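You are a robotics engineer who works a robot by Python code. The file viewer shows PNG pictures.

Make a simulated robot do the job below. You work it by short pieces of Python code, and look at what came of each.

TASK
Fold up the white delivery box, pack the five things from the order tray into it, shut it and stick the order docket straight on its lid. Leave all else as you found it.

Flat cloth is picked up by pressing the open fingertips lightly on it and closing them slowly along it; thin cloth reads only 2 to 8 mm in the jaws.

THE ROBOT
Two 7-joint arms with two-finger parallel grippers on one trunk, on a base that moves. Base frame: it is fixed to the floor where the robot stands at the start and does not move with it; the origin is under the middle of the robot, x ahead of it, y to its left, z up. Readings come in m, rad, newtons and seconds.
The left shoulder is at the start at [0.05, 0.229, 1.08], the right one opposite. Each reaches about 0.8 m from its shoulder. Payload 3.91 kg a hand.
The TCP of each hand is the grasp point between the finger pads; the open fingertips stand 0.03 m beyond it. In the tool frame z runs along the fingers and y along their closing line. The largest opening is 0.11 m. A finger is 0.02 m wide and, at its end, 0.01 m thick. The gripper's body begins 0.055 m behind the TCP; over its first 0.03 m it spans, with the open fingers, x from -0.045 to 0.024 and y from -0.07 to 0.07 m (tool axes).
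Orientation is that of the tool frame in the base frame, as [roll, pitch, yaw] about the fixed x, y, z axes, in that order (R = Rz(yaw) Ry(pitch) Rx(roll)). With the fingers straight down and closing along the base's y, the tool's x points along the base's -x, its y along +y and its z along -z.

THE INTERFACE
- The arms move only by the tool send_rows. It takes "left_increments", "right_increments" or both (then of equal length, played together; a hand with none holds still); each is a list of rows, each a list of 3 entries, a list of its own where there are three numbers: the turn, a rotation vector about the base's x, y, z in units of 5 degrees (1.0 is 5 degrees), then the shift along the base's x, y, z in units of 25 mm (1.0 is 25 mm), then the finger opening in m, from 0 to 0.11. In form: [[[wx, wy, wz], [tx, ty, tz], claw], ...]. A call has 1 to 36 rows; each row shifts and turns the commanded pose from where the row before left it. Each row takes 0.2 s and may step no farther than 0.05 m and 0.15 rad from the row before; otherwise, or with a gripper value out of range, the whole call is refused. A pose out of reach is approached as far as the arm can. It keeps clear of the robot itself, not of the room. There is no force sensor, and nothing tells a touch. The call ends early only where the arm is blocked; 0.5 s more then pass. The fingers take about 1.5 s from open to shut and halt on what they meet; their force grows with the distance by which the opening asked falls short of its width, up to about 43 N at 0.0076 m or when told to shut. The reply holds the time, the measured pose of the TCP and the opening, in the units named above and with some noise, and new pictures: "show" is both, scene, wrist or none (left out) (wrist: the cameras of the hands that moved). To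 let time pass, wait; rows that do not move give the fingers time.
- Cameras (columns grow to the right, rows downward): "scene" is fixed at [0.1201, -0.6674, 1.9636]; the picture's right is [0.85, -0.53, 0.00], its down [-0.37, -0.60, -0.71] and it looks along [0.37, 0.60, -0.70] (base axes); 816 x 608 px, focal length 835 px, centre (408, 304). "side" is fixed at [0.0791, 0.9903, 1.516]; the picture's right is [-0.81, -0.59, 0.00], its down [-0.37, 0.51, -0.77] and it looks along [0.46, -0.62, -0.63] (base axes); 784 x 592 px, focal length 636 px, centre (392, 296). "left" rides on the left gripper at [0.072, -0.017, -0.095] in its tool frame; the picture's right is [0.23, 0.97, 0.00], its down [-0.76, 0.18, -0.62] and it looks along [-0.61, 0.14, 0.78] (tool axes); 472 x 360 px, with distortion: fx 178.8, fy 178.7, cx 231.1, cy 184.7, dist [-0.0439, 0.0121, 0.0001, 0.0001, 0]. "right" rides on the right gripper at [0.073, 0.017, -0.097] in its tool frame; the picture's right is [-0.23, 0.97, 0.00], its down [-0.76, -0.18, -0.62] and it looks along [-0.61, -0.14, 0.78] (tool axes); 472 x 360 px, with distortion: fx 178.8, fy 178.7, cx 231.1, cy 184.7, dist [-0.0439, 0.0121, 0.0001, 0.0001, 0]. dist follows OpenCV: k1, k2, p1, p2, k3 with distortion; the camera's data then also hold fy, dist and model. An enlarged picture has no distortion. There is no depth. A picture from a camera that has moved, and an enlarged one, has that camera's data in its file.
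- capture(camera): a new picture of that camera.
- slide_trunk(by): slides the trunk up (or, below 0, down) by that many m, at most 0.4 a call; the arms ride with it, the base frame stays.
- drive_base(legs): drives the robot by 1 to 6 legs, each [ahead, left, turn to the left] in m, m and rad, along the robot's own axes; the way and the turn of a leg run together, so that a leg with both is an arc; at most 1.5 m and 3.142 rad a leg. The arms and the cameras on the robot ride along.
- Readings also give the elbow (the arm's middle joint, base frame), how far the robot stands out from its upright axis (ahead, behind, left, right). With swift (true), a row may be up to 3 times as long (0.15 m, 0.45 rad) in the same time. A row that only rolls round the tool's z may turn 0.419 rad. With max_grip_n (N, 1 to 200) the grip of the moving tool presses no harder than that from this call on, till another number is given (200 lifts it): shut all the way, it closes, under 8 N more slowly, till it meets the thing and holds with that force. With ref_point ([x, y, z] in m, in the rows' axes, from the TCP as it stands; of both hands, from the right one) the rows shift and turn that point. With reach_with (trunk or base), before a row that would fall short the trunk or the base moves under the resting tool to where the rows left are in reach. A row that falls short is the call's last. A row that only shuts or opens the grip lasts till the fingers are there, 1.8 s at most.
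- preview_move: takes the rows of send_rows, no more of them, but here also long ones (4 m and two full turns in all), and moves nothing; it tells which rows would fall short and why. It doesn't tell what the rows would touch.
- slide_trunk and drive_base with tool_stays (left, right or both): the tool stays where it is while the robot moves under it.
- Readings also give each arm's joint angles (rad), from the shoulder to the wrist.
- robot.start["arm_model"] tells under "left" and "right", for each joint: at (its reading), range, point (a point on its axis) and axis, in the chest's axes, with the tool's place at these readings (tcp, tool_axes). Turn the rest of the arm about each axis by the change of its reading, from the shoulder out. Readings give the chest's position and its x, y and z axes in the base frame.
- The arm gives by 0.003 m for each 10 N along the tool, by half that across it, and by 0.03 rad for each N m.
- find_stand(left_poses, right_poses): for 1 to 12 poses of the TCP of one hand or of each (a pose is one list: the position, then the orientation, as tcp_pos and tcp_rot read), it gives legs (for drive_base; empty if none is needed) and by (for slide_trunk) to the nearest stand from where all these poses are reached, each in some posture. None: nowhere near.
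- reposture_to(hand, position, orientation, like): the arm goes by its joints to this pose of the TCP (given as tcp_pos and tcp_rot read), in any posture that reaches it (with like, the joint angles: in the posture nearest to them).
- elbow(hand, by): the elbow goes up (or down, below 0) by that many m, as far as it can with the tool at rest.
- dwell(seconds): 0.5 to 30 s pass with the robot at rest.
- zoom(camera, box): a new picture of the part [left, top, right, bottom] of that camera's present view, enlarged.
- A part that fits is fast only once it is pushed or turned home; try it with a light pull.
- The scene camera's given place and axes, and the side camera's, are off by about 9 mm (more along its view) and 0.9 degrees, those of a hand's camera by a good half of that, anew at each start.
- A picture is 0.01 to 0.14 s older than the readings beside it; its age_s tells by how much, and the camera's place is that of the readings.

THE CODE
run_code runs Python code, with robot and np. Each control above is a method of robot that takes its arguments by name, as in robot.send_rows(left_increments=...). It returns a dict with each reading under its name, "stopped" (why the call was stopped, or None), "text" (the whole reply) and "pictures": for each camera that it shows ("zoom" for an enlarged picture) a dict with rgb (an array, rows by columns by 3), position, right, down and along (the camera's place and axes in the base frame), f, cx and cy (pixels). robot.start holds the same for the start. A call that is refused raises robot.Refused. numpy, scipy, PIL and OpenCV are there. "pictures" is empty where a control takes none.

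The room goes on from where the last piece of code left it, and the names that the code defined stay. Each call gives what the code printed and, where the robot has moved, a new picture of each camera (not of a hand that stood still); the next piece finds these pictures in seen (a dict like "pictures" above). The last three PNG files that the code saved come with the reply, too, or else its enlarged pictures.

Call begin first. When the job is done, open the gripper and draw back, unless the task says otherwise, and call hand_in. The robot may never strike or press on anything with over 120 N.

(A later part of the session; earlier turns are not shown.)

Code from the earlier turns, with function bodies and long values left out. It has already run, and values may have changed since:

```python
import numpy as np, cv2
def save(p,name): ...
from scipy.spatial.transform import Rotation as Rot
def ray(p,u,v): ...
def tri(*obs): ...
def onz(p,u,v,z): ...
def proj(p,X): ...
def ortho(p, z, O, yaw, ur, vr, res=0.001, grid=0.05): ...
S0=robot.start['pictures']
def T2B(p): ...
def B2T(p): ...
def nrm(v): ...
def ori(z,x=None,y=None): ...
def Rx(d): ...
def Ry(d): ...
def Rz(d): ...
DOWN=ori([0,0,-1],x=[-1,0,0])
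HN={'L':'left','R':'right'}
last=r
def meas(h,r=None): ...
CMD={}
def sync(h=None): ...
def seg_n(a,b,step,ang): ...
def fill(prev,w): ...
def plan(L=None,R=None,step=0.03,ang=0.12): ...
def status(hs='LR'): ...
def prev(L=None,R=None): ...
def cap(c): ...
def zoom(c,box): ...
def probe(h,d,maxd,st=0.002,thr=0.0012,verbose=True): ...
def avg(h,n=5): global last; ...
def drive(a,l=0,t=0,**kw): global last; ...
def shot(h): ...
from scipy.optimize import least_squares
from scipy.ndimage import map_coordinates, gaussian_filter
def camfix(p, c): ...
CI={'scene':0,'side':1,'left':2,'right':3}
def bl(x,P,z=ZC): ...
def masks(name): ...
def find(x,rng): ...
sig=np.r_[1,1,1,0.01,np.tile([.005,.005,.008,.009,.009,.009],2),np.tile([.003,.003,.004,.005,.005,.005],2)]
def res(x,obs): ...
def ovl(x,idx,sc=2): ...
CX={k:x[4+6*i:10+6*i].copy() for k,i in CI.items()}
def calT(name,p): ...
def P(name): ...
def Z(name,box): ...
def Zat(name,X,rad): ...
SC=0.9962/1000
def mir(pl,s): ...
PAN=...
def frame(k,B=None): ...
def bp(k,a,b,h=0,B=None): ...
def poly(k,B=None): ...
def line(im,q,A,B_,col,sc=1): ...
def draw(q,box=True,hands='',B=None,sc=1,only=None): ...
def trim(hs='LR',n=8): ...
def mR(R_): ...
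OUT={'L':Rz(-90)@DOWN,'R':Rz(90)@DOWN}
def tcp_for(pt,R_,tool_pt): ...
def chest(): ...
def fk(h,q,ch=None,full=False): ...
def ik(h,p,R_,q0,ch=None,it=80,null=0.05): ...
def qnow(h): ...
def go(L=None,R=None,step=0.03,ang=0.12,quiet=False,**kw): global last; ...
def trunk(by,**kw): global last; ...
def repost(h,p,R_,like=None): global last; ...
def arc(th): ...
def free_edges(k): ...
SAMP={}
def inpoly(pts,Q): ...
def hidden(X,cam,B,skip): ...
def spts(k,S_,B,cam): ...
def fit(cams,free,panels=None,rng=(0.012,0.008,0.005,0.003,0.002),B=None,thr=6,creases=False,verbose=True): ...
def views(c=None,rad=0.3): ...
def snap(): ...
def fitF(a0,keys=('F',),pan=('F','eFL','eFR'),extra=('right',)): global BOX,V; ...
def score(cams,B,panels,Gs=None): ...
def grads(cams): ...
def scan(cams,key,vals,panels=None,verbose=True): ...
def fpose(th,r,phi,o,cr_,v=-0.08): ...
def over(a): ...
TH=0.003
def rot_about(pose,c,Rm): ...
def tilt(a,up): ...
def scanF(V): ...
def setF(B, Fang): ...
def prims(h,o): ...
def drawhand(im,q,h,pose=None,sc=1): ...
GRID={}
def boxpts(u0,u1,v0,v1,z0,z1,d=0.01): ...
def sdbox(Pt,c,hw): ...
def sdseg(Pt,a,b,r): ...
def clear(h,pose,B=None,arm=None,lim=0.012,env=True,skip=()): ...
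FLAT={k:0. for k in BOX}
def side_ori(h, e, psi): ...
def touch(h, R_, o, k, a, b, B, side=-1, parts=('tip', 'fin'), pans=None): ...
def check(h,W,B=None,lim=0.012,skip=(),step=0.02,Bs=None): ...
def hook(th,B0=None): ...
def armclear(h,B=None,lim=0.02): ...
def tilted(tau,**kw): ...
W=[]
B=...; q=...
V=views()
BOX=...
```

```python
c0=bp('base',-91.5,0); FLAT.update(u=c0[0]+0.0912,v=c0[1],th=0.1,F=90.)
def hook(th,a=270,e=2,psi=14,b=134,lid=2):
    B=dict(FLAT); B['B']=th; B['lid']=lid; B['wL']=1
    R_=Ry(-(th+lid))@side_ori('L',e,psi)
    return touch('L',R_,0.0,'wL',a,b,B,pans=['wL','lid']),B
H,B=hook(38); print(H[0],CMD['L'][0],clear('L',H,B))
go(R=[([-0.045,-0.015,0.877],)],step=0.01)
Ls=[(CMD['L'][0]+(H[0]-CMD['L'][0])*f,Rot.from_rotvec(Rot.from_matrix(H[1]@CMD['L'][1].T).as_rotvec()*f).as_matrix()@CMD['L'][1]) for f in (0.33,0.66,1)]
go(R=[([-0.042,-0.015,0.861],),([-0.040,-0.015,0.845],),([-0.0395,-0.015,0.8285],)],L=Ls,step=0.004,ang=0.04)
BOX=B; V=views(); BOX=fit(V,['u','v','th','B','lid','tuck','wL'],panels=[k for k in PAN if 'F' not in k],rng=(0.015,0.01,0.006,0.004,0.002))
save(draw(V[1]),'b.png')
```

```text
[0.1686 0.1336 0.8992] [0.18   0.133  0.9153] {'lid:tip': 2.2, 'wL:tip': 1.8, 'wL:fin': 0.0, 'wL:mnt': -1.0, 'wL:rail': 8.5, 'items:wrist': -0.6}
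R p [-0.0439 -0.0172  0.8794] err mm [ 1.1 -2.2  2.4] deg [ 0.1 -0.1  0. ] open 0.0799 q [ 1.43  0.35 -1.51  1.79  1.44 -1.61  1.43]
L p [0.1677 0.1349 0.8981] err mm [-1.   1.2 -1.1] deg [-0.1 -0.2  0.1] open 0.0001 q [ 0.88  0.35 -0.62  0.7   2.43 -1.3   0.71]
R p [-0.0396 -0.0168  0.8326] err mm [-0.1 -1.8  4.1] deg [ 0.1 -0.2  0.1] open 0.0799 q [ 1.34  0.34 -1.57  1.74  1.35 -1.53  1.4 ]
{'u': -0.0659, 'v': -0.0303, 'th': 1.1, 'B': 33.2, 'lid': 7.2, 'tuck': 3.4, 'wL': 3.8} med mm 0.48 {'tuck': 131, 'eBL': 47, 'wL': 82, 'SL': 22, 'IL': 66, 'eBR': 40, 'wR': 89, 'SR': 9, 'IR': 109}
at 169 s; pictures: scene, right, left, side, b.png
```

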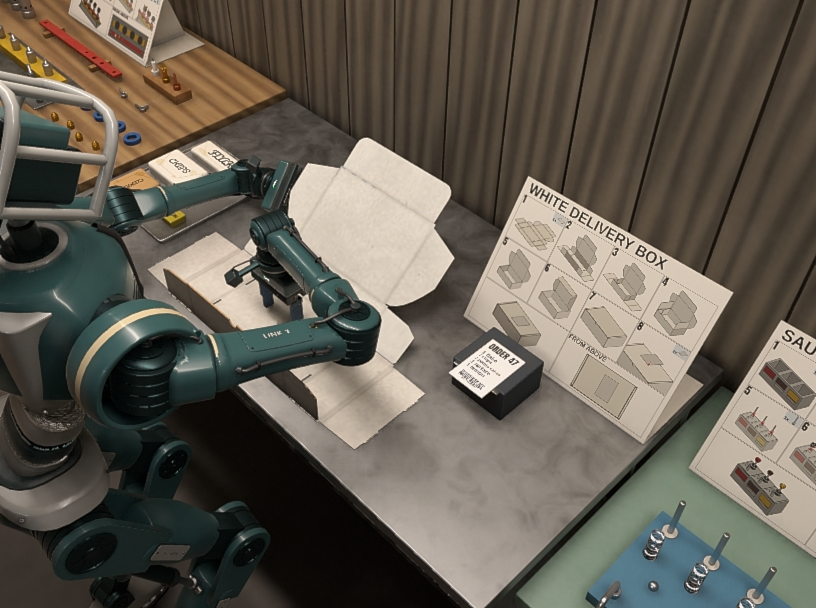

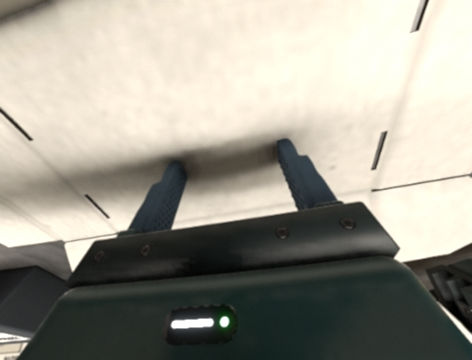

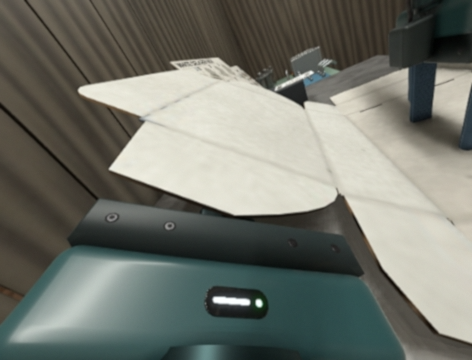

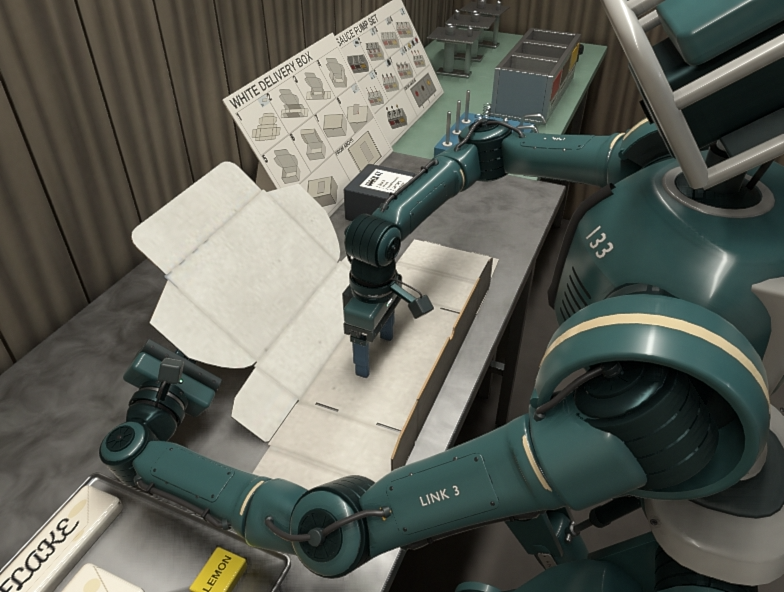

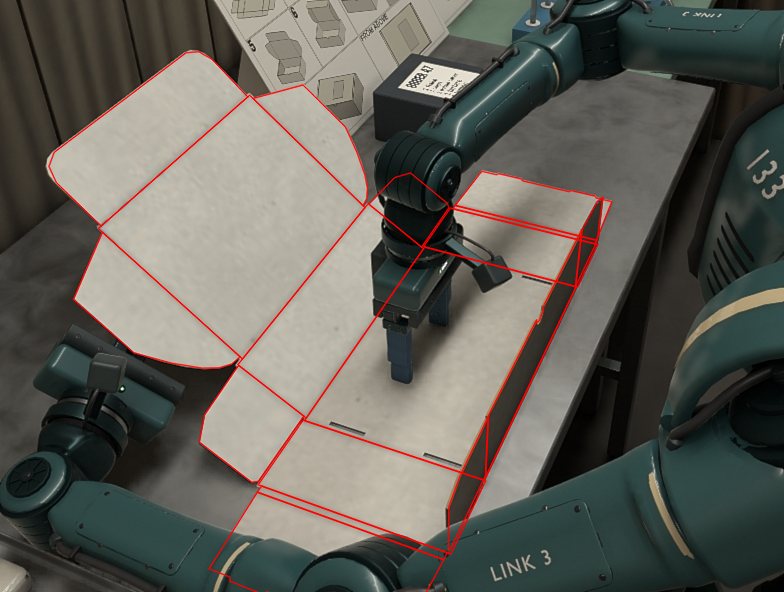

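```python
FLAT.update(u=BOX['u'],v=BOX['v'],th=BOX['th'])
def hook(th,a=262,e=2,psi=14,b=136,lid=6,roll=1.0):
    B=dict(FLAT); B['B']=th; B['lid']=lid; B['wL']=2; B['tuck']=3
    R_=Ry(-(th+lid)*roll)@side_ori('L',e,psi)
    return touch('L',R_,0.0,'wL',a,b,B,pans=['wL','lid']),B
W=[];q=qnow('L')
for th in (42,50,58,66,72,77):
    H,B=hook(th); W.append(H); q,e,mg,pts=ik('L',H[0],H[1],q); print(th,H[0],round(e,4),round(mg,2),np.round(pts[3],3),clear('L',H,B,pts),clear('R',meas('R'),B))
go(L=W,step=0.012,ang=0.06)
BOX=B; V=views(); BOX=fit(V,['u','v','th','B','lid','tuck','wL','wR'],panels=[k for k in PAN if 'F' not in k],rng=(0.015,0.01,0.006,0.004,0.002))
save(draw(V[1]),'b.png')
```

```text
42 [0.1457 0.1389 0.9088] 0.0 0.43 [-0.187  0.349  0.913] {'lid:tip': 1.3, 'wL:tip': 0.7, 'wL:fin': 0.0, 'wL:mnt': -0.2, 'items:wrist': 5.4, 'items:fore': 9.3} {'base:tip': -0.5, 'table:tip': 2.5}
50 [0.1296 0.1386 0.9249] 0.0 0.44 [-0.2    0.359  0.906] {'lid:tip': 1.3, 'wL:tip': 0.7, 'wL:fin': 0.0, 'wL:mnt': -0.2} {'base:tip': -0.5, 'table:tip': 2.5}
58 [0.1113 0.1382 0.9386] 0.0 0.44 [-0.212  0.367  0.898] {'lid:tip': 1.2, 'wL:tip': 0.6, 'wL:fin': 0.0, 'wL:mnt': -0.1} {'base:tip': -0.5, 'table:tip': 2.5}
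66 [0.0914 0.1378 0.9497] 0.0 0.44 [-0.225  0.373  0.891] {'lid:tip': 1.2, 'wL:tip': 0.6, 'wL:fin': 0.0, 'wL:mnt': -0.0} {'base:tip': -0.5, 'table:tip': 2.5}
72 [0.0755 0.1375 0.956 ] 0.0 0.45 [-0.235  0.378  0.886] {'lid:tip': 1.2, 'wL:tip': 0.6, 'wL:fin': 0.0, 'wL:mnt': -0.0} {'base:tip': -0.5, 'table:tip': 2.5}
77 [0.0618 0.1372 0.9601] 0.0 0.45 [-0.243  0.381  0.882] {'lid:tip': 1.2, 'wL:tip': 0.6, 'wL:fin': 0.0, 'wL:mnt': 0.0} {'base:tip': -0.5, 'table:tip': 2.5}
L p [0.0621 0.1372 0.9606] err mm [0.3 0.  0.5] deg [0.2 0.  0. ] open 0.0001 q [ 0.56  0.5  -0.39  1.36  2.39 -1.25  0.24]
{'u': -0.0684, 'v': -0.0305, 'th': 2.0, 'B': 73.0, 'lid': 9.3, 'tuck': 2.1, 'wL': 3.4, 'wR': 0.9} med mm 0.47 {'tuck': 91, 'eBL': 38, 'wL': 82, 'SL': 22, 'IL': 74, 'eBR': 22, 'wR': 59, 'SR': 8, 'IR': 110}
at 172 s; pictures: scene, left, side, b.png
```

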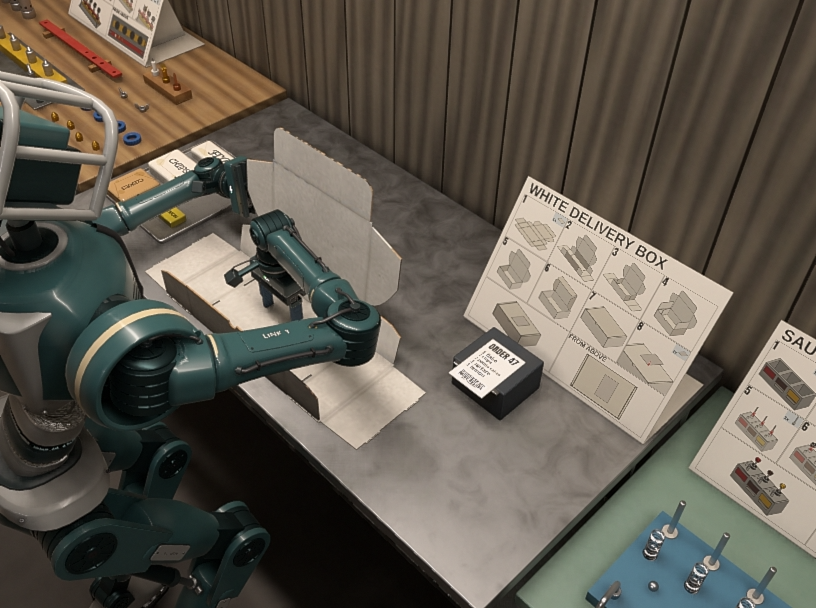

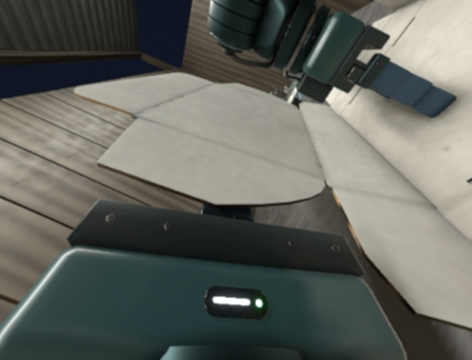

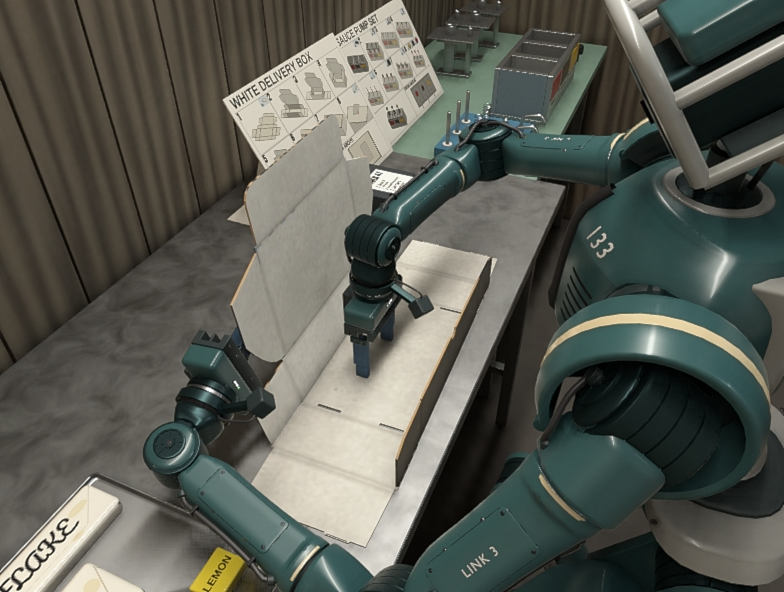

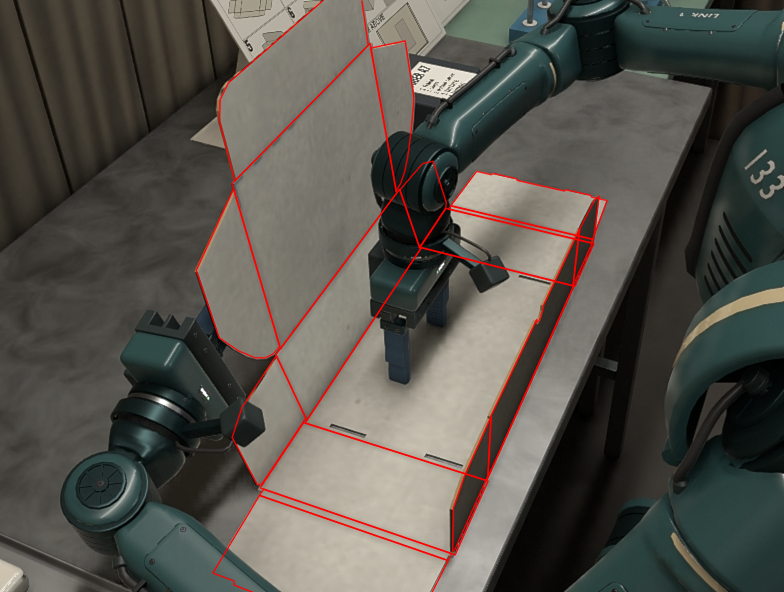

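```python
def elbow(h,by):
    global last
    last=robot.elbow(hand=HN[h],by=by); print(last['stopped'],'elbow',B2T(last[HN[h]+'_elbow']),np.round(qnow(h),2),'err',np.round((meas(h)[0]-CMD[h][0])*1000,1))
elbow('L',0.09)
FLAT.update(u=BOX['u'],v=BOX['v'],th=BOX['th'])
W=[hook(th,lid=4)[0] for th in (70,62,54,46)]
go(L=W,step=0.012,ang=0.06)
BOX.update(B=46,lid=4); V=views(); scan(V,'B',np.arange(30,80,1.),['wL','wR','tuck','eBL','eBR']); BOX=fit(V,['u','v','th','B','lid','tuck','wL','wR'],panels=[k for k in PAN if 'F' not in k],rng=(0.015,0.01,0.006,0.004,0.002))
armclear('L'); save(draw(V[1]),'b.png')
```

```text
None elbow [-0.2284  0.4322  0.937 ] [ 0.76  0.73 -0.87  1.36  2.85 -1.11 -0.03] err [ 0.6 -0.4  0.9]
L p [0.1351 0.1419 0.9149] err mm [ 0.1  0.1 -0.4] deg [-0.3 -0.3 -0.2] open 0.0001 q [ 0.79  0.48 -0.67  0.96  2.55 -1.23  0.58]
B = 45.0 score 2009 next 831
{'u': -0.0679, 'v': -0.0307, 'th': 2.0, 'B': 47.8, 'lid': 0.8, 'tuck': -0.5, 'wL': 1.1, 'wR': -0.0} med mm 0.48 {'tuck': 117, 'eBL': 51, 'wL': 77, 'SL': 22, 'IL': 78, 'eBR': 37, 'wR': 81, 'SR': 9, 'IR': 112}
L elbow [-0.195  0.367  0.918] {'lid:tip': 1.8, 'wL:tip': 0.6, 'wL:fin': 0.2, 'wL:mnt': 0.3, 'wL:rail': 13.4, 'tray:wrist': 18.8, 'items:wrist': 11.1, 'items:fore': 16.1}
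at 176 s; pictures: scene, left, side, b.png
```

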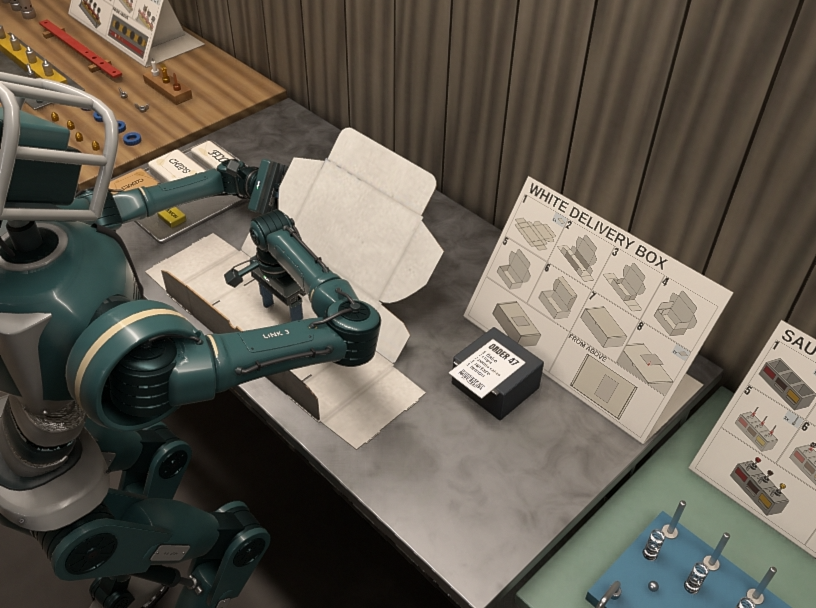

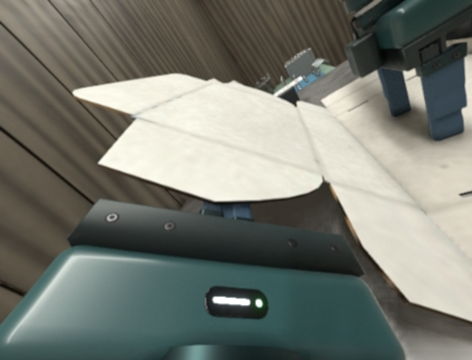

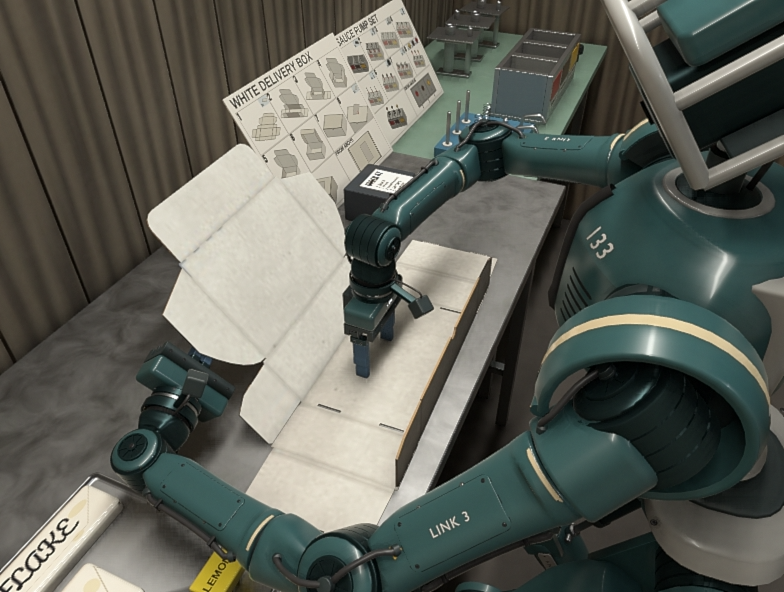

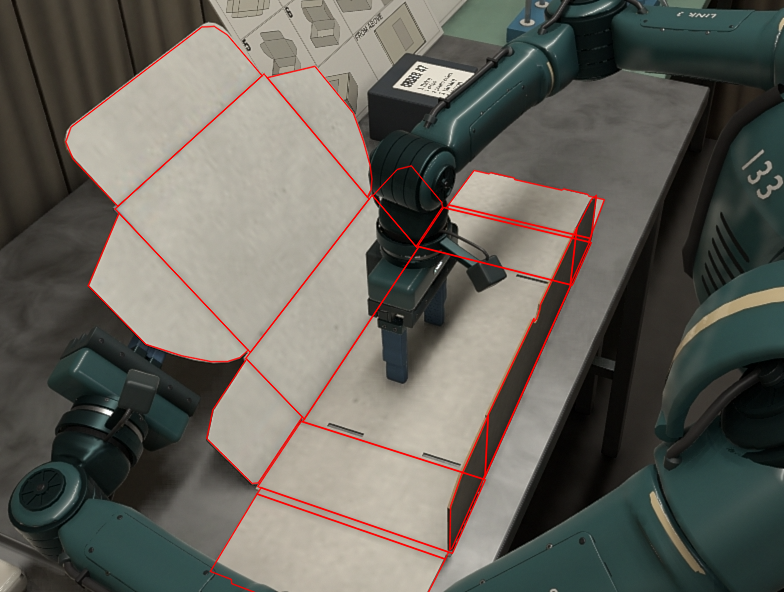

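```python
hp=bp('IR',-5,-278); RH=Rz(BOX['th'])@OUT['R']
Wr=[(CMD['R'][0]+[0,0,0.02],),([-0.06,-0.08,0.88],),([hp[0],hp[1]+0.03,0.88],RH,0.11),([hp[0],hp[1],0.845],)]
check('R',Wr)
go(R=Wr[:1],step=0.005); go(R=Wr[1:]); go(R=[([hp[0],hp[1],0.826],)],step=0.004)
V=views(); BOX=fit(V,['u','v','th','B','lid','tuck','wL','wR'],panels=[k for k in PAN if 'F' not in k],rng=(0.015,0.01,0.006,0.004,0.002))
FLAT.update(u=BOX['u'],v=BOX['v'],th=BOX['th'])
def hook2(th,lid=7):
    B=dict(FLAT); B['B']=th; B['lid']=lid; B['wL']=1; B['tuck']=1; A=th+lid
    Rp=Rz(B['th'])@Ry(-A); z=(Rp@side_ori('L',np.interp(A,[50,90],[2,-6]),np.interp(A,[50,130],[14,-15])))[:,2]
    R_=ori(z,x=Ry(-np.interp(A,[50,140],[50,40]))@[0,0,1])
    return touch('L',R_,0.0,'wL',np.interp(A,[50,110],[262,245]),np.interp(A,[50,90],[136,138]),B,pans=['wL','lid']),B
q=qnow('L')
for th in (50,60,70,80,90,100,110,120,130):
    H,B=hook2(th); q,e,mg,pts=ik('L',H[0],H[1],q); print(th,H[0],round(e,4),round(mg,2),np.round(pts[3],3),clear('L',H,B,pts),clear('R',meas('R'),B,fk('R',qnow('R'),full=True)[2],lim=0.02))
```

```text
R ik err 0.0000 margin 0.40 q [ 1.37  1.23 -1.58  2.03  1.43 -1.43 -0.79] elbow [-0.281 -0.51   1.08 ] {'IR:tip': 12.0}
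R p [-0.0394 -0.0168  0.8509] err mm [ 0.1 -1.8  2.4] deg [ 0.1 -0.2  0. ] open 0.0801 q [ 1.39  0.35 -1.55  1.75  1.39 -1.55  1.41]
R p [-0.0627 -0.3091  0.847 ] err mm [ 0.6 -1.5  2. ] deg [0.3 0.3 0.1] open 0.1098 q [ 1.32  1.23 -1.52  2.02  1.42 -1.44 -0.8 ]
R p [-0.0628 -0.3082  0.8334] err mm [ 0.5 -0.6  7.4] deg [ 0.2 -0.   0. ] open 0.1095 q [ 1.35  1.23 -1.59  2.02  1.4  -1.4  -0.8 ]
{'u': -0.0734, 'v': -0.0315, 'th': 3.7, 'B': 45.1, 'lid': 1.4, 'tuck': 0.6, 'wL': 1.9, 'wR': 0.2} med mm 0.54 {'tuck': 121, 'eBL': 81, 'wL': 90, 'SL': 32, 'IL': 77, 'eBR': 51, 'wR': 90, 'IR': 68, 'SR': 16}
50 [0.1145 0.1465 0.9238] 0.0 0.4 [-0.217  0.377  0.904] {'lid:tip': 2.3, 'wL:tip': 1.5, 'wL:fin': 0.0, 'wL:mnt': 2.0} {'IR:tip': 0.3, 'table:tip': 3.3}
60 [0.0934 0.146  0.9389] 0.0 0.42 [-0.22   0.388  0.908] {'lid:tip': 3.7, 'wL:tip': 1.5, 'wL:fin': 0.1, 'wL:mnt': 5.1} {'IR:tip': 0.3, 'table:tip': 3.3}
70 [0.0684 0.145  0.9509] 0.0 0.43 [-0.228  0.403  0.914] {'lid:tip': 4.6, 'wL:tip': 0.4, 'wL:fin': 0.1, 'wL:mnt': 5.5} {'IR:tip': 0.3, 'table:tip': 3.3}
80 [0.0436 0.1439 0.9583] 0.0 0.45 [-0.237  0.421  0.923] {'lid:tip': 6.0, 'wL:tip': 1.1, 'wL:fin': 0.0, 'wL:mnt': 6.2} {'IR:tip': 0.3, 'table:tip': 3.3}
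90 [0.0148 0.1421 0.9612] 0.0 0.48 [-0.255  0.443  0.931] {'lid:tip': 5.9, 'wL:tip': 0.1, 'wL:fin': 0.1, 'wL:mnt': 3.5} {'IR:tip': 0.3, 'table:tip': 3.3}
100 [-0.0115  0.1402  0.9597] 0.0 0.53 [-0.276  0.464  0.941] {'lid:tip': 5.8, 'wL:tip': 1.5, 'wL:fin': 0.0, 'wL:mnt': 3.7} {'IR:tip': 0.3, 'table:tip': 3.3}
110 [-0.0398  0.1381  0.9546] 0.0 0.58 [-0.3    0.485  0.955] {'lid:tip': 5.1, 'wL:tip': 1.2, 'wL:fin': 0.0, 'wL:mnt': 2.7} {'IR:tip': 0.3, 'table:tip': 3.3}
120 [-0.0675  0.1359  0.9451] 0.0 0.44 [-0.327  0.503  0.972] {'lid:tip': 4.3, 'wL:tip': 1.6, 'wL:fin': 0.1, 'wL:mnt': 2.9, 'wL:rail': 9.5} {'IR:tip': 0.3, 'table:tip': 3.3}
130 [-0.0921  0.1341  0.9298] 0.0 0.33 [-0.351  0.514  0.983] {'lid:tip': 4.3, 'wL:tip': 1.0, 'wL:fin': 0.0, 'wL:mnt': 3.6, 'wL:rail': 7.5} {'IR:tip': 0.3, 'table:tip': 3.3}
at 183 s; pictures: scene, right, side, 270_zoom.png, 271_zoom.png
```

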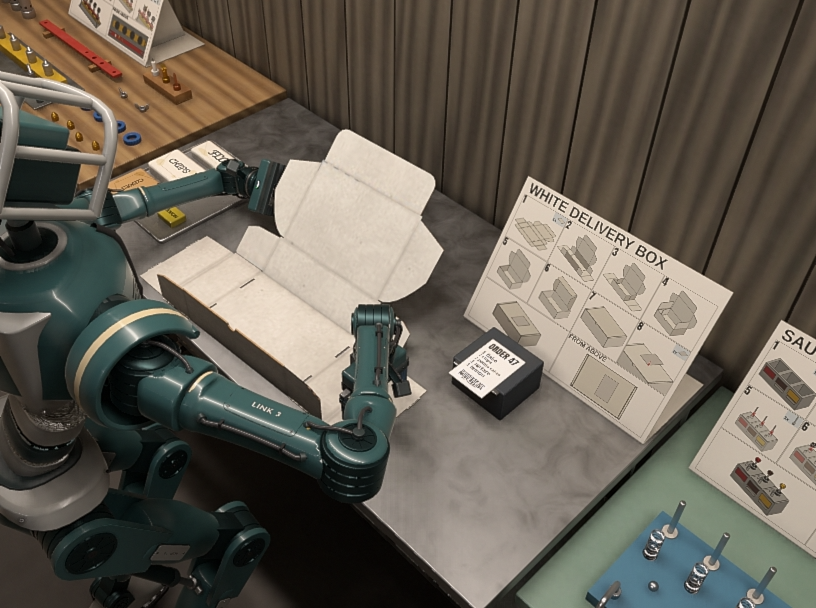

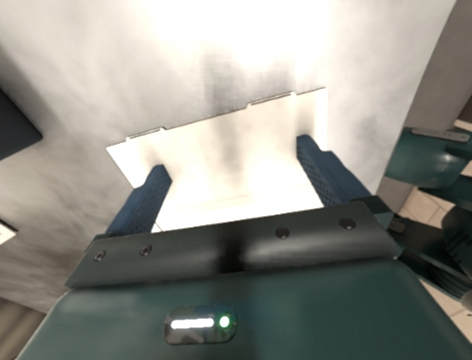

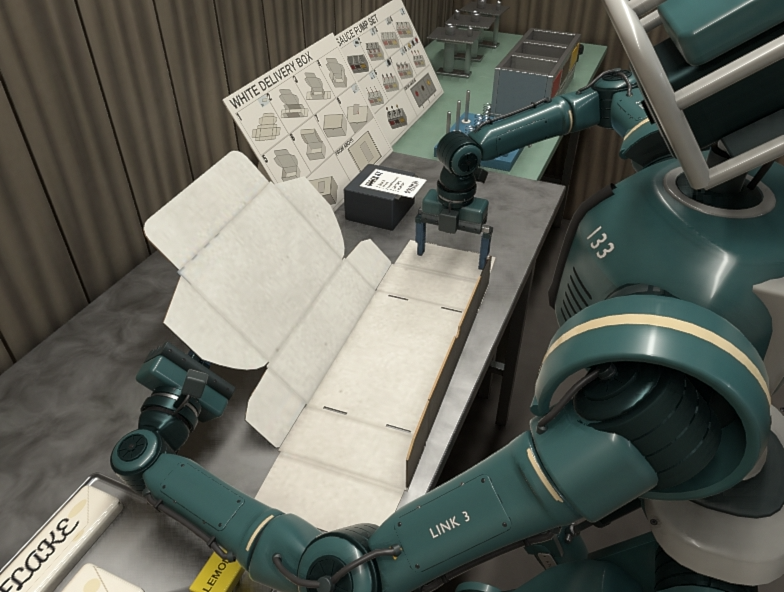

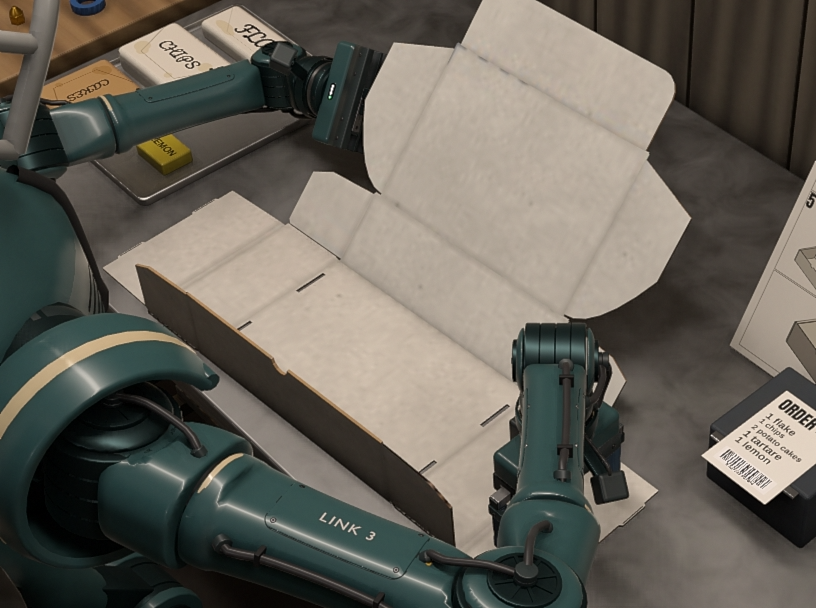

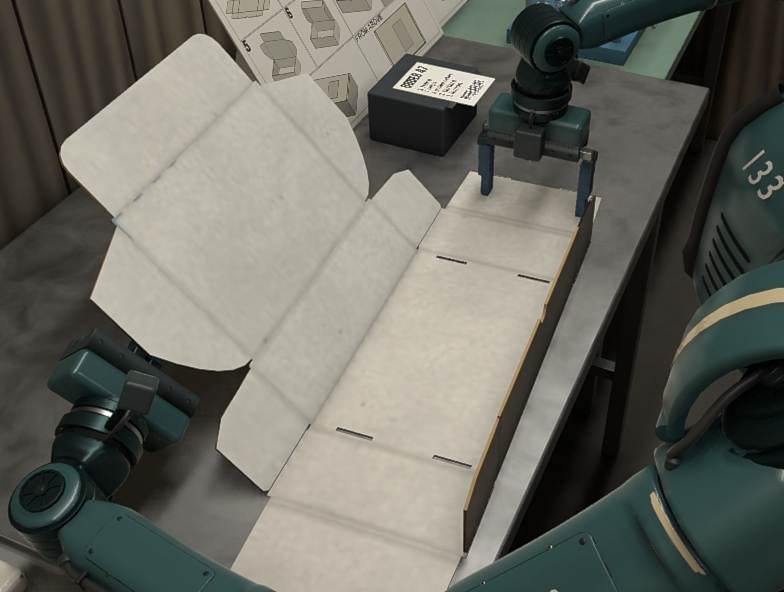

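```python
def frame(k,B=None):
    B=B or BOX
    par,pt,ax,_=PAN[k]
    if par is None: return Rz(B['th'])@Ry(B['ry'])@Rx(B['rx']),np.array([B['u'],B['v'],B['z']])
    R0,t0=frame(par,B); a=np.radians(B[k]); c_,s_=np.cos(a),np.sin(a)
    Rk=np.array([[1,0,0],[0,c_,-s_*ax[0]],[0,s_*ax[0],c_]]) if ax[0] else np.array([[c_,0,s_*ax[1]],[0,1,0],[-s_*ax[1],0,c_]])
    c=np.array([pt[0]*SC,pt[1]*SC,B.get('ho',0)/1000])
    return R0@Rk,t0+R0@(c-Rk@c)
BOX['ho']=0.; BOX['F']=90
Bt=fit(V,['u','v','th','B','lid','tuck','wL','wR','F','ho'],rng=(0.006,0.004,0.002))
Bt2=fit(V,['u','v','th','z','rx','ry','B','lid','tuck','wL','wR','F','ho'],rng=(0.006,0.004,0.002))
W=[hook2(th)[0] for th in (48,54,60,70,80,90,100)]
go(L=W,step=0.015,ang=0.08)
BOX=dict(Bt); BOX.update(B=100,lid=7); V=views(rad=0.33); scan(V,'th',np.arange(2,12,.3),['IL','SL','F','eFL','eFR']); BOX=fit(V,['u','v','th','B','lid','tuck','wL','wR'],rng=(0.015,0.01,0.006,0.004,0.002))
armclear('L'); save(draw(V[1]),'b.png');save(draw(V[0]),'a.png')
```

```text
{'u': -0.0736, 'v': -0.0316, 'th': 3.7, 'B': 45.9, 'lid': 0.2, 'tuck': 1.5, 'wL': 1.6, 'wR': -0.1, 'F': 86.7, 'ho': 1.2} med mm 0.52 {'tuck': 122, 'eBL': 81, 'eFL': 5, 'wL': 88, 'SL': 32, 'IL': 77, 'eBR': 49, 'wR': 88, 'IR': 67, 'eFR': 18, 'SR': 16}
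{'u': -0.0729, 'v': -0.0313, 'th': 3.7, 'z': 0.8004, 'rx': -0.1, 'ry': 0.4, 'B': 47.8, 'lid': -1.4, 'tuck': 1.8, 'wL': 1.5, 'wR': -0.3, 'F': 86.3, 'ho': 1.8} med mm 0.28 {'tuck': 122, 'eBL': 80, 'eFL': 5, 'wL': 89, 'SL': 32, 'IL': 77, 'eBR': 50, 'wR': 88, 'IR': 66, 'eFR': 17, 'SR': 16}
L p [-0.0114  0.1409  0.9597] err mm [0.1 0.6 0. ] deg [-0.3 -0.1 -0.2] open 0.0001 q [ 0.62  0.9  -0.67  1.75  2.38 -1.06  1.05]
th = 5.3 score 1552 next 1213
{'u': -0.0784, 'v': -0.0307, 'th': 4.8, 'B': 98.9, 'lid': 2.9, 'tuck': 24.9, 'wL': 3.6, 'wR': 0.4} med mm 0.57 {'eBL': 40, 'eFL': 5, 'wL': 58, 'SL': 1, 'IL': 82, 'eBR': 25, 'wR': 21, 'SR': 15, 'IR': 61, 'tuck': 10, 'eFR': 16}
L elbow [-0.275  0.47   0.95 ] {'lid:tip': 3.7, 'wL:tip': -1.1, 'wL:fin': 0.3, 'wL:mnt': 4.4, 'wL:rail': 13.9}
at 186 s; pictures: scene, left, side, b.png, a.png
```

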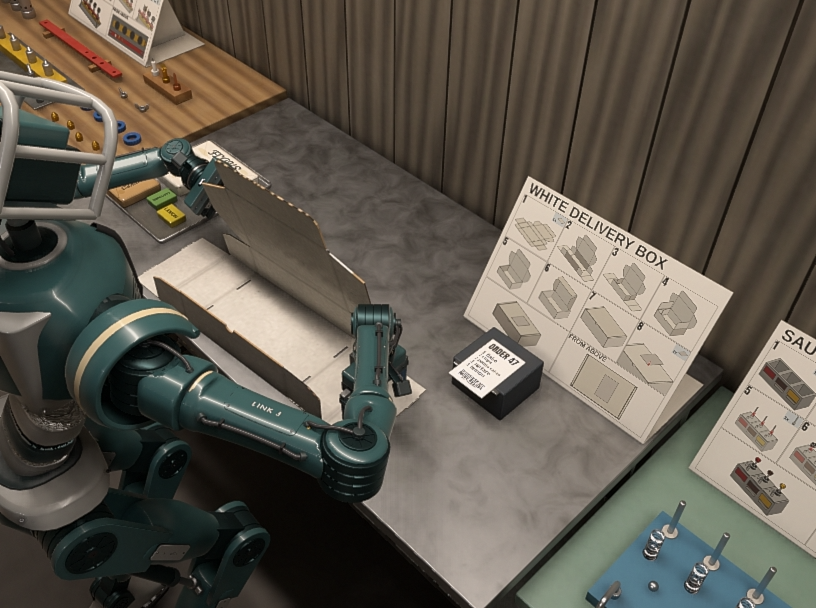

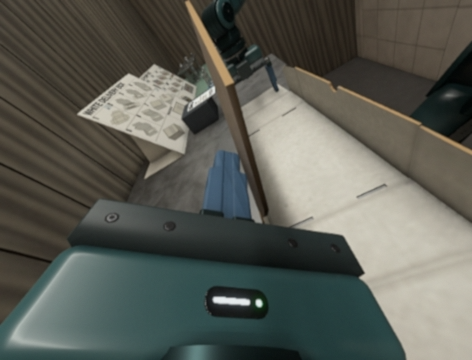

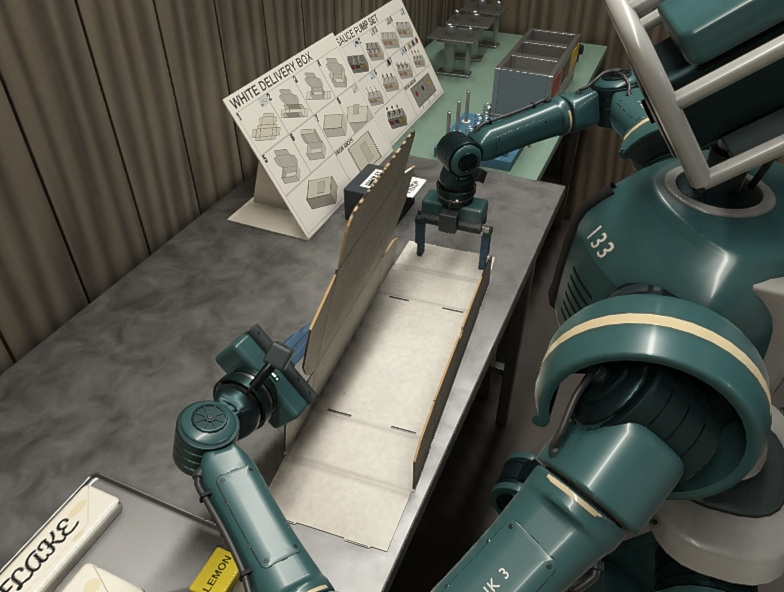

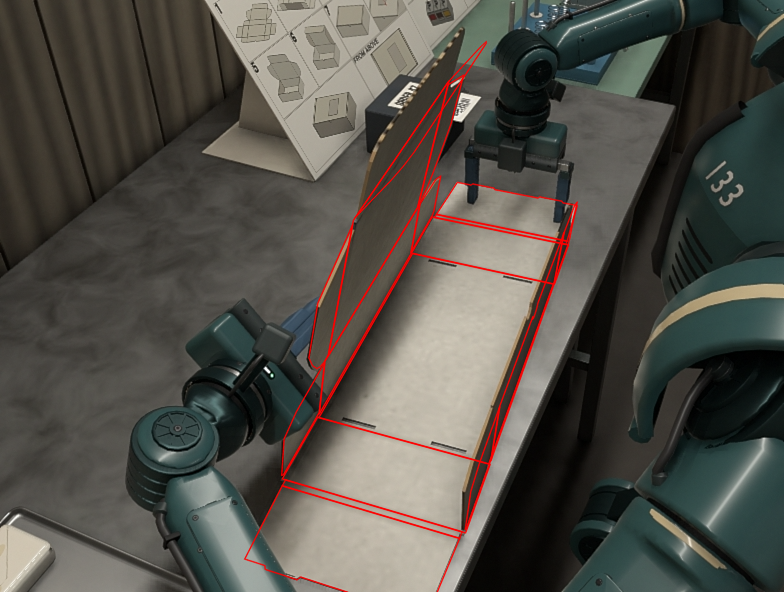

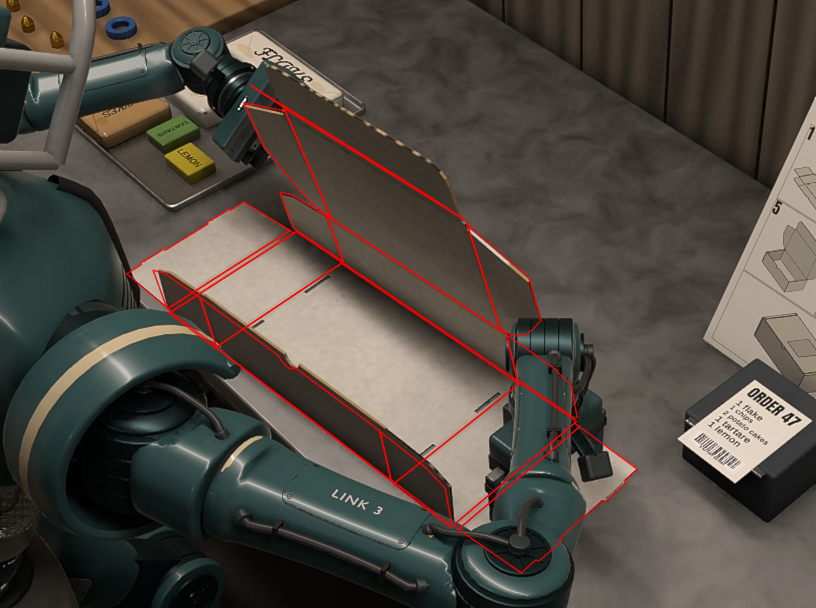

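```python
ZC=0.803
def bl(x,P_,z=ZC):
    c,s=np.cos(x[2]),np.sin(x[2]); P_=P_*(1+x[3])
    return T2B(np.stack([x[0]+c*P_[:,0]-s*P_[:,1],x[1]+s*P_[:,0]+c*P_[:,1],np.full(len(P_),z)],1))
xc=np.r_[0.0042,-0.0107,0.0002,-0.0038,np.concatenate([CX[k] for k in CI])]
for rng in (4,2.5,2):
    obs=find(xc,rng); s_=least_squares(res,xc,args=(obs,),loss='cauchy',x_scale=sig.clip(0,0.01)); xc=s_.x
print(xc[:4]); print(xc[4:].reshape(4,6))
CX={k:xc[4+6*i:10+6*i].copy() for k,i in CI.items()}; SC=(1+xc[3])/1000
FIX={k:calT(k,S0[k]) for k in('scene','side')}
for k in GRID: GRID[k]=GRID[k]*(SC/0.0009962)
def prep(q):
    if 'prep' in q: return q['prep']
    rgb=q['rgb'].astype(float); sm=np.stack([gaussian_filter(rgb[...,i],0.7) for i in range(3)],-1)
    br=(sm[...,0]-sm[...,2])/(sm[...,0]+sm[...,2]+25); g=gaussian_filter(np.log(rgb.mean(2)+25),0.9)
    dark=((rgb[...,0]<rgb[...,1]*0.85)&(rgb[...,0]<rgb[...,2]*0.9)).astype(np.uint8); dark=cv2.dilate(cv2.morphologyEx(dark,cv2.MORPH_OPEN,np.ones((3,3),np.uint8)),np.ones((7,7),np.uint8))
    q['prep']=(g,br,dark); return q['prep']
def epts(k,S_,B,cam,mode=None):
    R_,t=frame(k,B); X=np.c_[S_[:,:2]*SC,np.zeros(len(S_))]@R_.T+t
    D=cam-X; D/=np.linalg.norm(D,axis=1)[:,None]
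    if mode is None: mode=((S_[:,4:6]@R_[:,:2].T)*D).sum(1)>0.3   # cut edge in sight
    return X+np.where(mode,0,np.sign(D@R_[:,2])*TH/2)[:,None]*R_[:,2],R_,mode
def profiles(q,k,B,rr,step=0.5):
    g,br,dark=prep(q); S_=SAMP[k]; S_=S_[S_[:,6]==0]
    if not len(S_): return None
    X,R_,mode=epts(k,S_,B,q['position']); D=X-q['position']; dist=np.linalg.norm(D,axis=1)
    ok=(D@q['along']/dist>0.45)&~hidden(X,q['position'],B,k)
    if not ok.any(): return None
    S_,X,mode,dist=S_[ok],X[ok],mode[ok],dist[ok]; a=proj(q,X); t=proj(q,X+0.001*S_[:,2:4]@R_[:,:2].T)-a
    ok=(a[:,0]>6)&(a[:,1]>6)&(a[:,0]<g.shape[1]-6)&(a[:,1]<g.shape[0]-6)
    if not ok.any(): return None
    S_,X,mode,dist,a,t=S_[ok],X[ok],mode[ok],dist[ok],a[ok],t[ok]
    t/=np.linalg.norm(t,axis=1)[:,None]+1e-9; n=np.stack([-t[:,1],t[:,0]],1); ppm=q['f']/dist/1000
    s=np.arange(-rr*1000,rr*1000+.01,step)[None,:]*ppm[:,None] if rr>0 else np.zeros((len(a),1))
    def at(img,off,o=1): return map_coordinates(img,[a[:,1:2]+(s+off)*n[:,1:2],a[:,0:1]+(s+off)*n[:,0:1]],order=o,mode='nearest')
    w=np.maximum(2.2,2.6*ppm)[:,None]
    ridge=(at(br,0)-np.maximum(at(br,w),at(br,-w)))*8
    grad=np.abs(at(g,0.8)-at(g,-0.8))*3
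    val=np.where(mode[:,None],ridge,grad)*(at(dark,0,0)==0)
    return S_,mode,a,n,s,val,ppm
def fit(cams,free,panels=None,rng=(0.008,0.005,0.003,0.002),B=None,thr=0.15,verbose=True):
    B=dict(B or BOX); sc_=np.array([0.001 if k in('u','v','z') else 0.5 for k in free]); panels=panels or list(PAN)
    for rr in rng:
        OB=[]
        for q in cams:
            for k in panels:
                r_=profiles(q,k,B,rr,0.25)
                if r_ is None: continue
                S_,mode,a,n,s,val,ppm=r_; j=np.argmax(np.minimum(val,1.5)*(1-0.4*np.linspace(-1,1,val.shape[1])**2)+0.05*val,1); i=np.arange(len(j))
                ok=(val[i,j]>thr)&(j>0)&(j<val.shape[1]-1)
                if ok.sum()>1: OB.append((q,k,S_[ok],mode[ok],(a+s[i,j][:,None]*n)[ok],n[ok],1/ppm[ok]))
        def f(xv):
            B2=dict(B); B2.update({k:B[k]+xv[i]*sc_[i] for i,k in enumerate(free)})
            return np.r_[np.concatenate([((proj(q,epts(k,S_,B2,q['position'],mode)[0])-tg)*n).sum(1)*mm for q,k,S_,mode,tg,n,mm in OB]),xv*0.1]
        s_=least_squares(f,np.zeros(len(free)),loss='cauchy',f_scale=max(0.5,rr*150),max_nfev=20)
        B.update({k:B[k]+s_.x[i]*sc_[i] for i,k in enumerate(free)})
    if verbose:
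        cnt={}
        for q,k,S_,*_ in OB: cnt[k]=cnt.get(k,0)+len(S_)
        print({k:round(float(B[k]),4 if k in('u','v','z') else 1) for k in free},'med mm %.2f'%np.median(np.abs(s_.fun)),cnt)
    return B
def score(cams,B,panels,Gs=None):
    tot=0
    for q in cams:
        for k in panels:
            r_=profiles(q,k,B,0.001,1.0)
            if r_ is not None: tot+=np.clip(r_[5].max(1)-0.08,0,0.4).sum()
    return tot*10
def grads(c): return None
BOX.update(ho=1.5,tuck=1,F=88,z=0.8015); V=views(rad=0.33)+[P('left')]
BOX=fit(V,['u','v','th','B','lid','tuck','wL','wR','F'])
Bt=fit(V,['u','v','z','th','B','lid','tuck','wL','wR','F','ho','eFL','eFR','eBL','eBR'])
save(draw(V[1]),'b.png');save(draw(V[0]),'a.png')
```

```text
[ 0.0044 -0.0105  0.0002 -0.0043]
[[ 0.0083 -0.0056 -0.003  -0.0028  0.0044 -0.0085]
 [-0.0001  0.001   0.0069  0.0043  0.0053 -0.0019]
 [ 0.0048  0.0003 -0.0142 -0.0029  0.0073  0.0026]
 [ 0.0019 -0.0007 -0.0043  0.0024 -0.     -0.0036]]
{'u': -0.0773, 'v': -0.0306, 'th': 4.8, 'B': 99.5, 'lid': 3.0, 'tuck': 1.8, 'wL': 3.1, 'wR': -0.2, 'F': 90.6} med mm 0.35 {'F': 132, 'tuck': 127, 'eBL': 72, 'eFL': 85, 'wL': 96, 'SL': 63, 'IL': 76, 'eBR': 46, 'eFR': 106, 'wR': 84, 'SR': 48, 'IR': 93}
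{'u': -0.0775, 'v': -0.0305, 'z': 0.8012, 'th': 4.8, 'B': 98.4, 'lid': 4.3, 'tuck': 1.5, 'wL': 3.5, 'wR': 0.3, 'F': 90.4, 'ho': 1.0, 'eFL': 0.5, 'eFR': 0.5, 'eBL': 0.3, 'eBR': 0.8} med mm 0.26 {'F': 128, 'tuck': 127, 'eBL': 73, 'eFL': 85, 'wL': 98, 'SL': 60, 'IL': 77, 'eBR': 45, 'eFR': 105, 'wR': 80, 'IR': 97, 'SR': 35}
at 186 s; pictures: b.png, a.png
```

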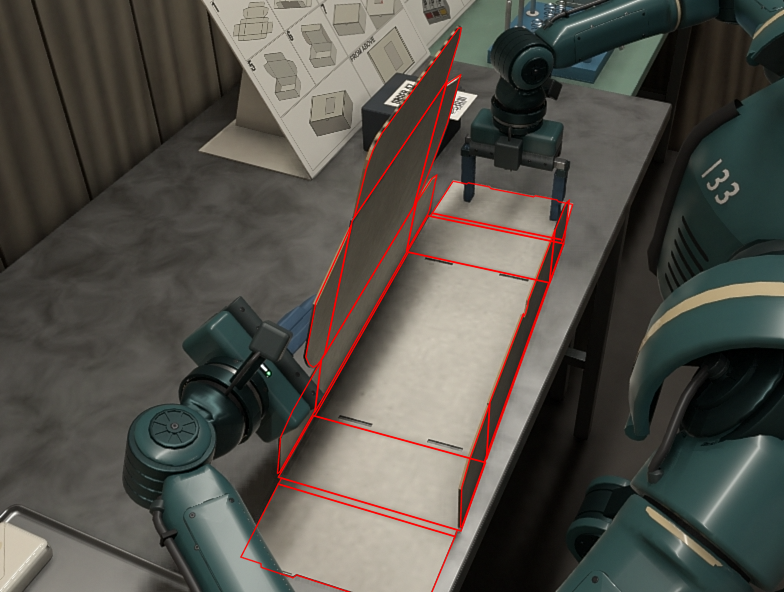

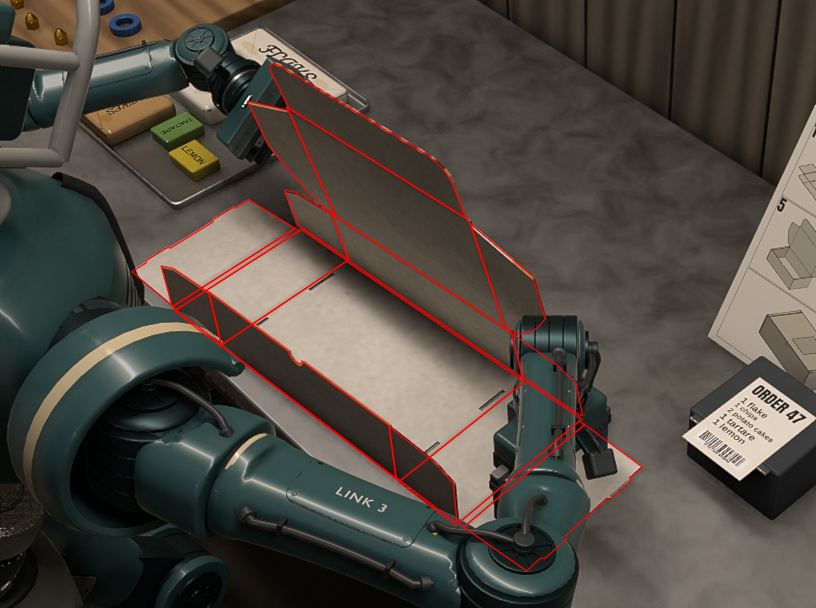

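```python
BOX['ho']=1.2
def upd():
    FLAT.update(u=BOX['u'],v=BOX['v'],th=BOX['th'],ho=1.2)
def lookB(b0=None,rng=None):
    global BOX,V
    V=views(rad=0.33)+[P('left')]
    if rng is not None: scan(V,'B',np.arange(*rng,1.),['wL','wR','tuck','eBL','eBR'])
    BOX=fit(V,['u','v','th','B','lid','tuck','wL','wR','F']); print('   gap',clear('L',meas('L'),lim=0.05,env=False))
upd()
go(L=[hook2(th,3)[0] for th in (106,111,116)],step=0.012,ang=0.08); BOX['lid']=2; lookB(rng=(105,135)); upd()
for th in (100,88,76,66):
    go(L=[hook2(th,0)[0]],step=0.012,ang=0.08,quiet=True); BOX['lid']=0; lookB(rng=(60,120))
save(draw(V[1]),'b.png')
```

```text
L p [-0.0573  0.14    0.9531] err mm [-0.6  1.3  0.6] deg [-0.1  0.1 -0.2] open 0.0001 q [ 0.5   1.07 -0.66  2.01  2.33 -0.86  1.14]
B = 116.0 score 1136 next 505
{'u': -0.0777, 'v': -0.0305, 'th': 4.8, 'B': 114.6, 'lid': 4.0, 'tuck': 1.3, 'wL': 3.4, 'wR': 0.2, 'F': 90.7} med mm 0.28 {'F': 134, 'tuck': 106, 'eBL': 31, 'eFL': 103, 'wL': 65, 'SL': 50, 'IL': 70, 'eBR': 74, 'eFR': 103, 'wR': 76, 'SR': 66, 'IR': 49}
   gap {'lid:tip': 5.6, 'lid:fin': 34.9, 'wL:tip': -0.3, 'wL:fin': -0.3, 'wL:mnt': 4.0, 'wL:rail': 13.7, 'wL:body': 31.8, 'wL:bump': 33.4, 'wL:cam': 39.8}
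B = 100.0 score 1238 next 484
{'u': -0.0772, 'v': -0.0306, 'th': 4.8, 'B': 99.4, 'lid': 1.4, 'tuck': 1.9, 'wL': 3.0, 'wR': -0.4, 'F': 90.2} med mm 0.29 {'F': 126, 'tuck': 136, 'eBL': 68, 'eFL': 88, 'wL': 112, 'SL': 57, 'IL': 77, 'eBR': 86, 'eFR': 104, 'wR': 103, 'SR': 45, 'IR': 114}
   gap {'lid:tip': 7.1, 'lid:fin': 36.9, 'eBL:rail': 43.1, 'eBL:body': 49.2, 'wL:tip': 0.1, 'wL:fin': 0.2, 'wL:mnt': 6.3, 'wL:rail': 17.9, 'wL:body': 36.6, 'wL:bump': 42.1, 'wL:cam': 47.0}
B = 88.0 score 1795 next 501
{'u': -0.0779, 'v': -0.0305, 'th': 4.8, 'B': 87.0, 'lid': 1.9, 'tuck': 0.2, 'wL': 2.5, 'wR': 0.0, 'F': 90.7} med mm 0.31 {'F': 122, 'tuck': 150, 'eBL': 90, 'eFL': 72, 'wL': 117, 'SL': 50, 'IL': 82, 'eBR': 90, 'eFR': 108, 'wR': 117, 'SR': 66, 'IR': 110}
   gap {'lid:tip': 5.9, 'lid:fin': 35.8, 'eBL:rail': 30.3, 'eBL:body': 36.1, 'wL:tip': 0.1, 'wL:fin': 0.6, 'wL:mnt': 7.6, 'wL:rail': 17.2, 'wL:body': 36.2, 'wL:bump': 44.8}
B = 76.0 score 1748 next 534
{'u': -0.0776, 'v': -0.0308, 'th': 4.8, 'B': 75.8, 'lid': 1.3, 'tuck': -0.1, 'wL': 2.4, 'wR': 0.4, 'F': 90.5} med mm 0.47 {'F': 135, 'tuck': 160, 'eBL': 91, 'eFL': 78, 'wL': 129, 'SL': 50, 'IL': 83, 'eBR': 85, 'eFR': 112, 'wR': 122, 'SR': 66, 'IR': 110}
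   gap {'lid:tip': 6.1, 'lid:fin': 35.4, 'eBL:rail': 27.5, 'eBL:body': 32.8, 'wL:tip': 0.1, 'wL:fin': 0.3, 'wL:mnt': 7.5, 'wL:rail': 17.3, 'wL:body': 36.3, 'wL:bump': 45.1}
B = 67.0 score 1873 next 550
{'u': -0.0778, 'v': -0.0307, 'th': 4.8, 'B': 66.9, 'lid': -0.3, 'tuck': 1.4, 'wL': 0.8, 'wR': 0.4, 'F': 90.6} med mm 0.45 {'F': 125, 'tuck': 135, 'eBL': 101, 'eFL': 79, 'wL': 125, 'SL': 50, 'IL': 83, 'eBR': 89, 'eFR': 115, 'wR': 116, 'SR': 62, 'IR': 109}
   gap {'lid:tip': 5.2, 'lid:fin': 32.8, 'eBL:rail': 27.1, 'eBL:body': 31.6, 'wL:tip': 3.0, 'wL:fin': 1.4, 'wL:mnt': 6.6, 'wL:rail': 15.2, 'wL:body': 34.2, 'wL:bump': 45.5}
at 193 s; pictures: scene, left, side, b.png
```

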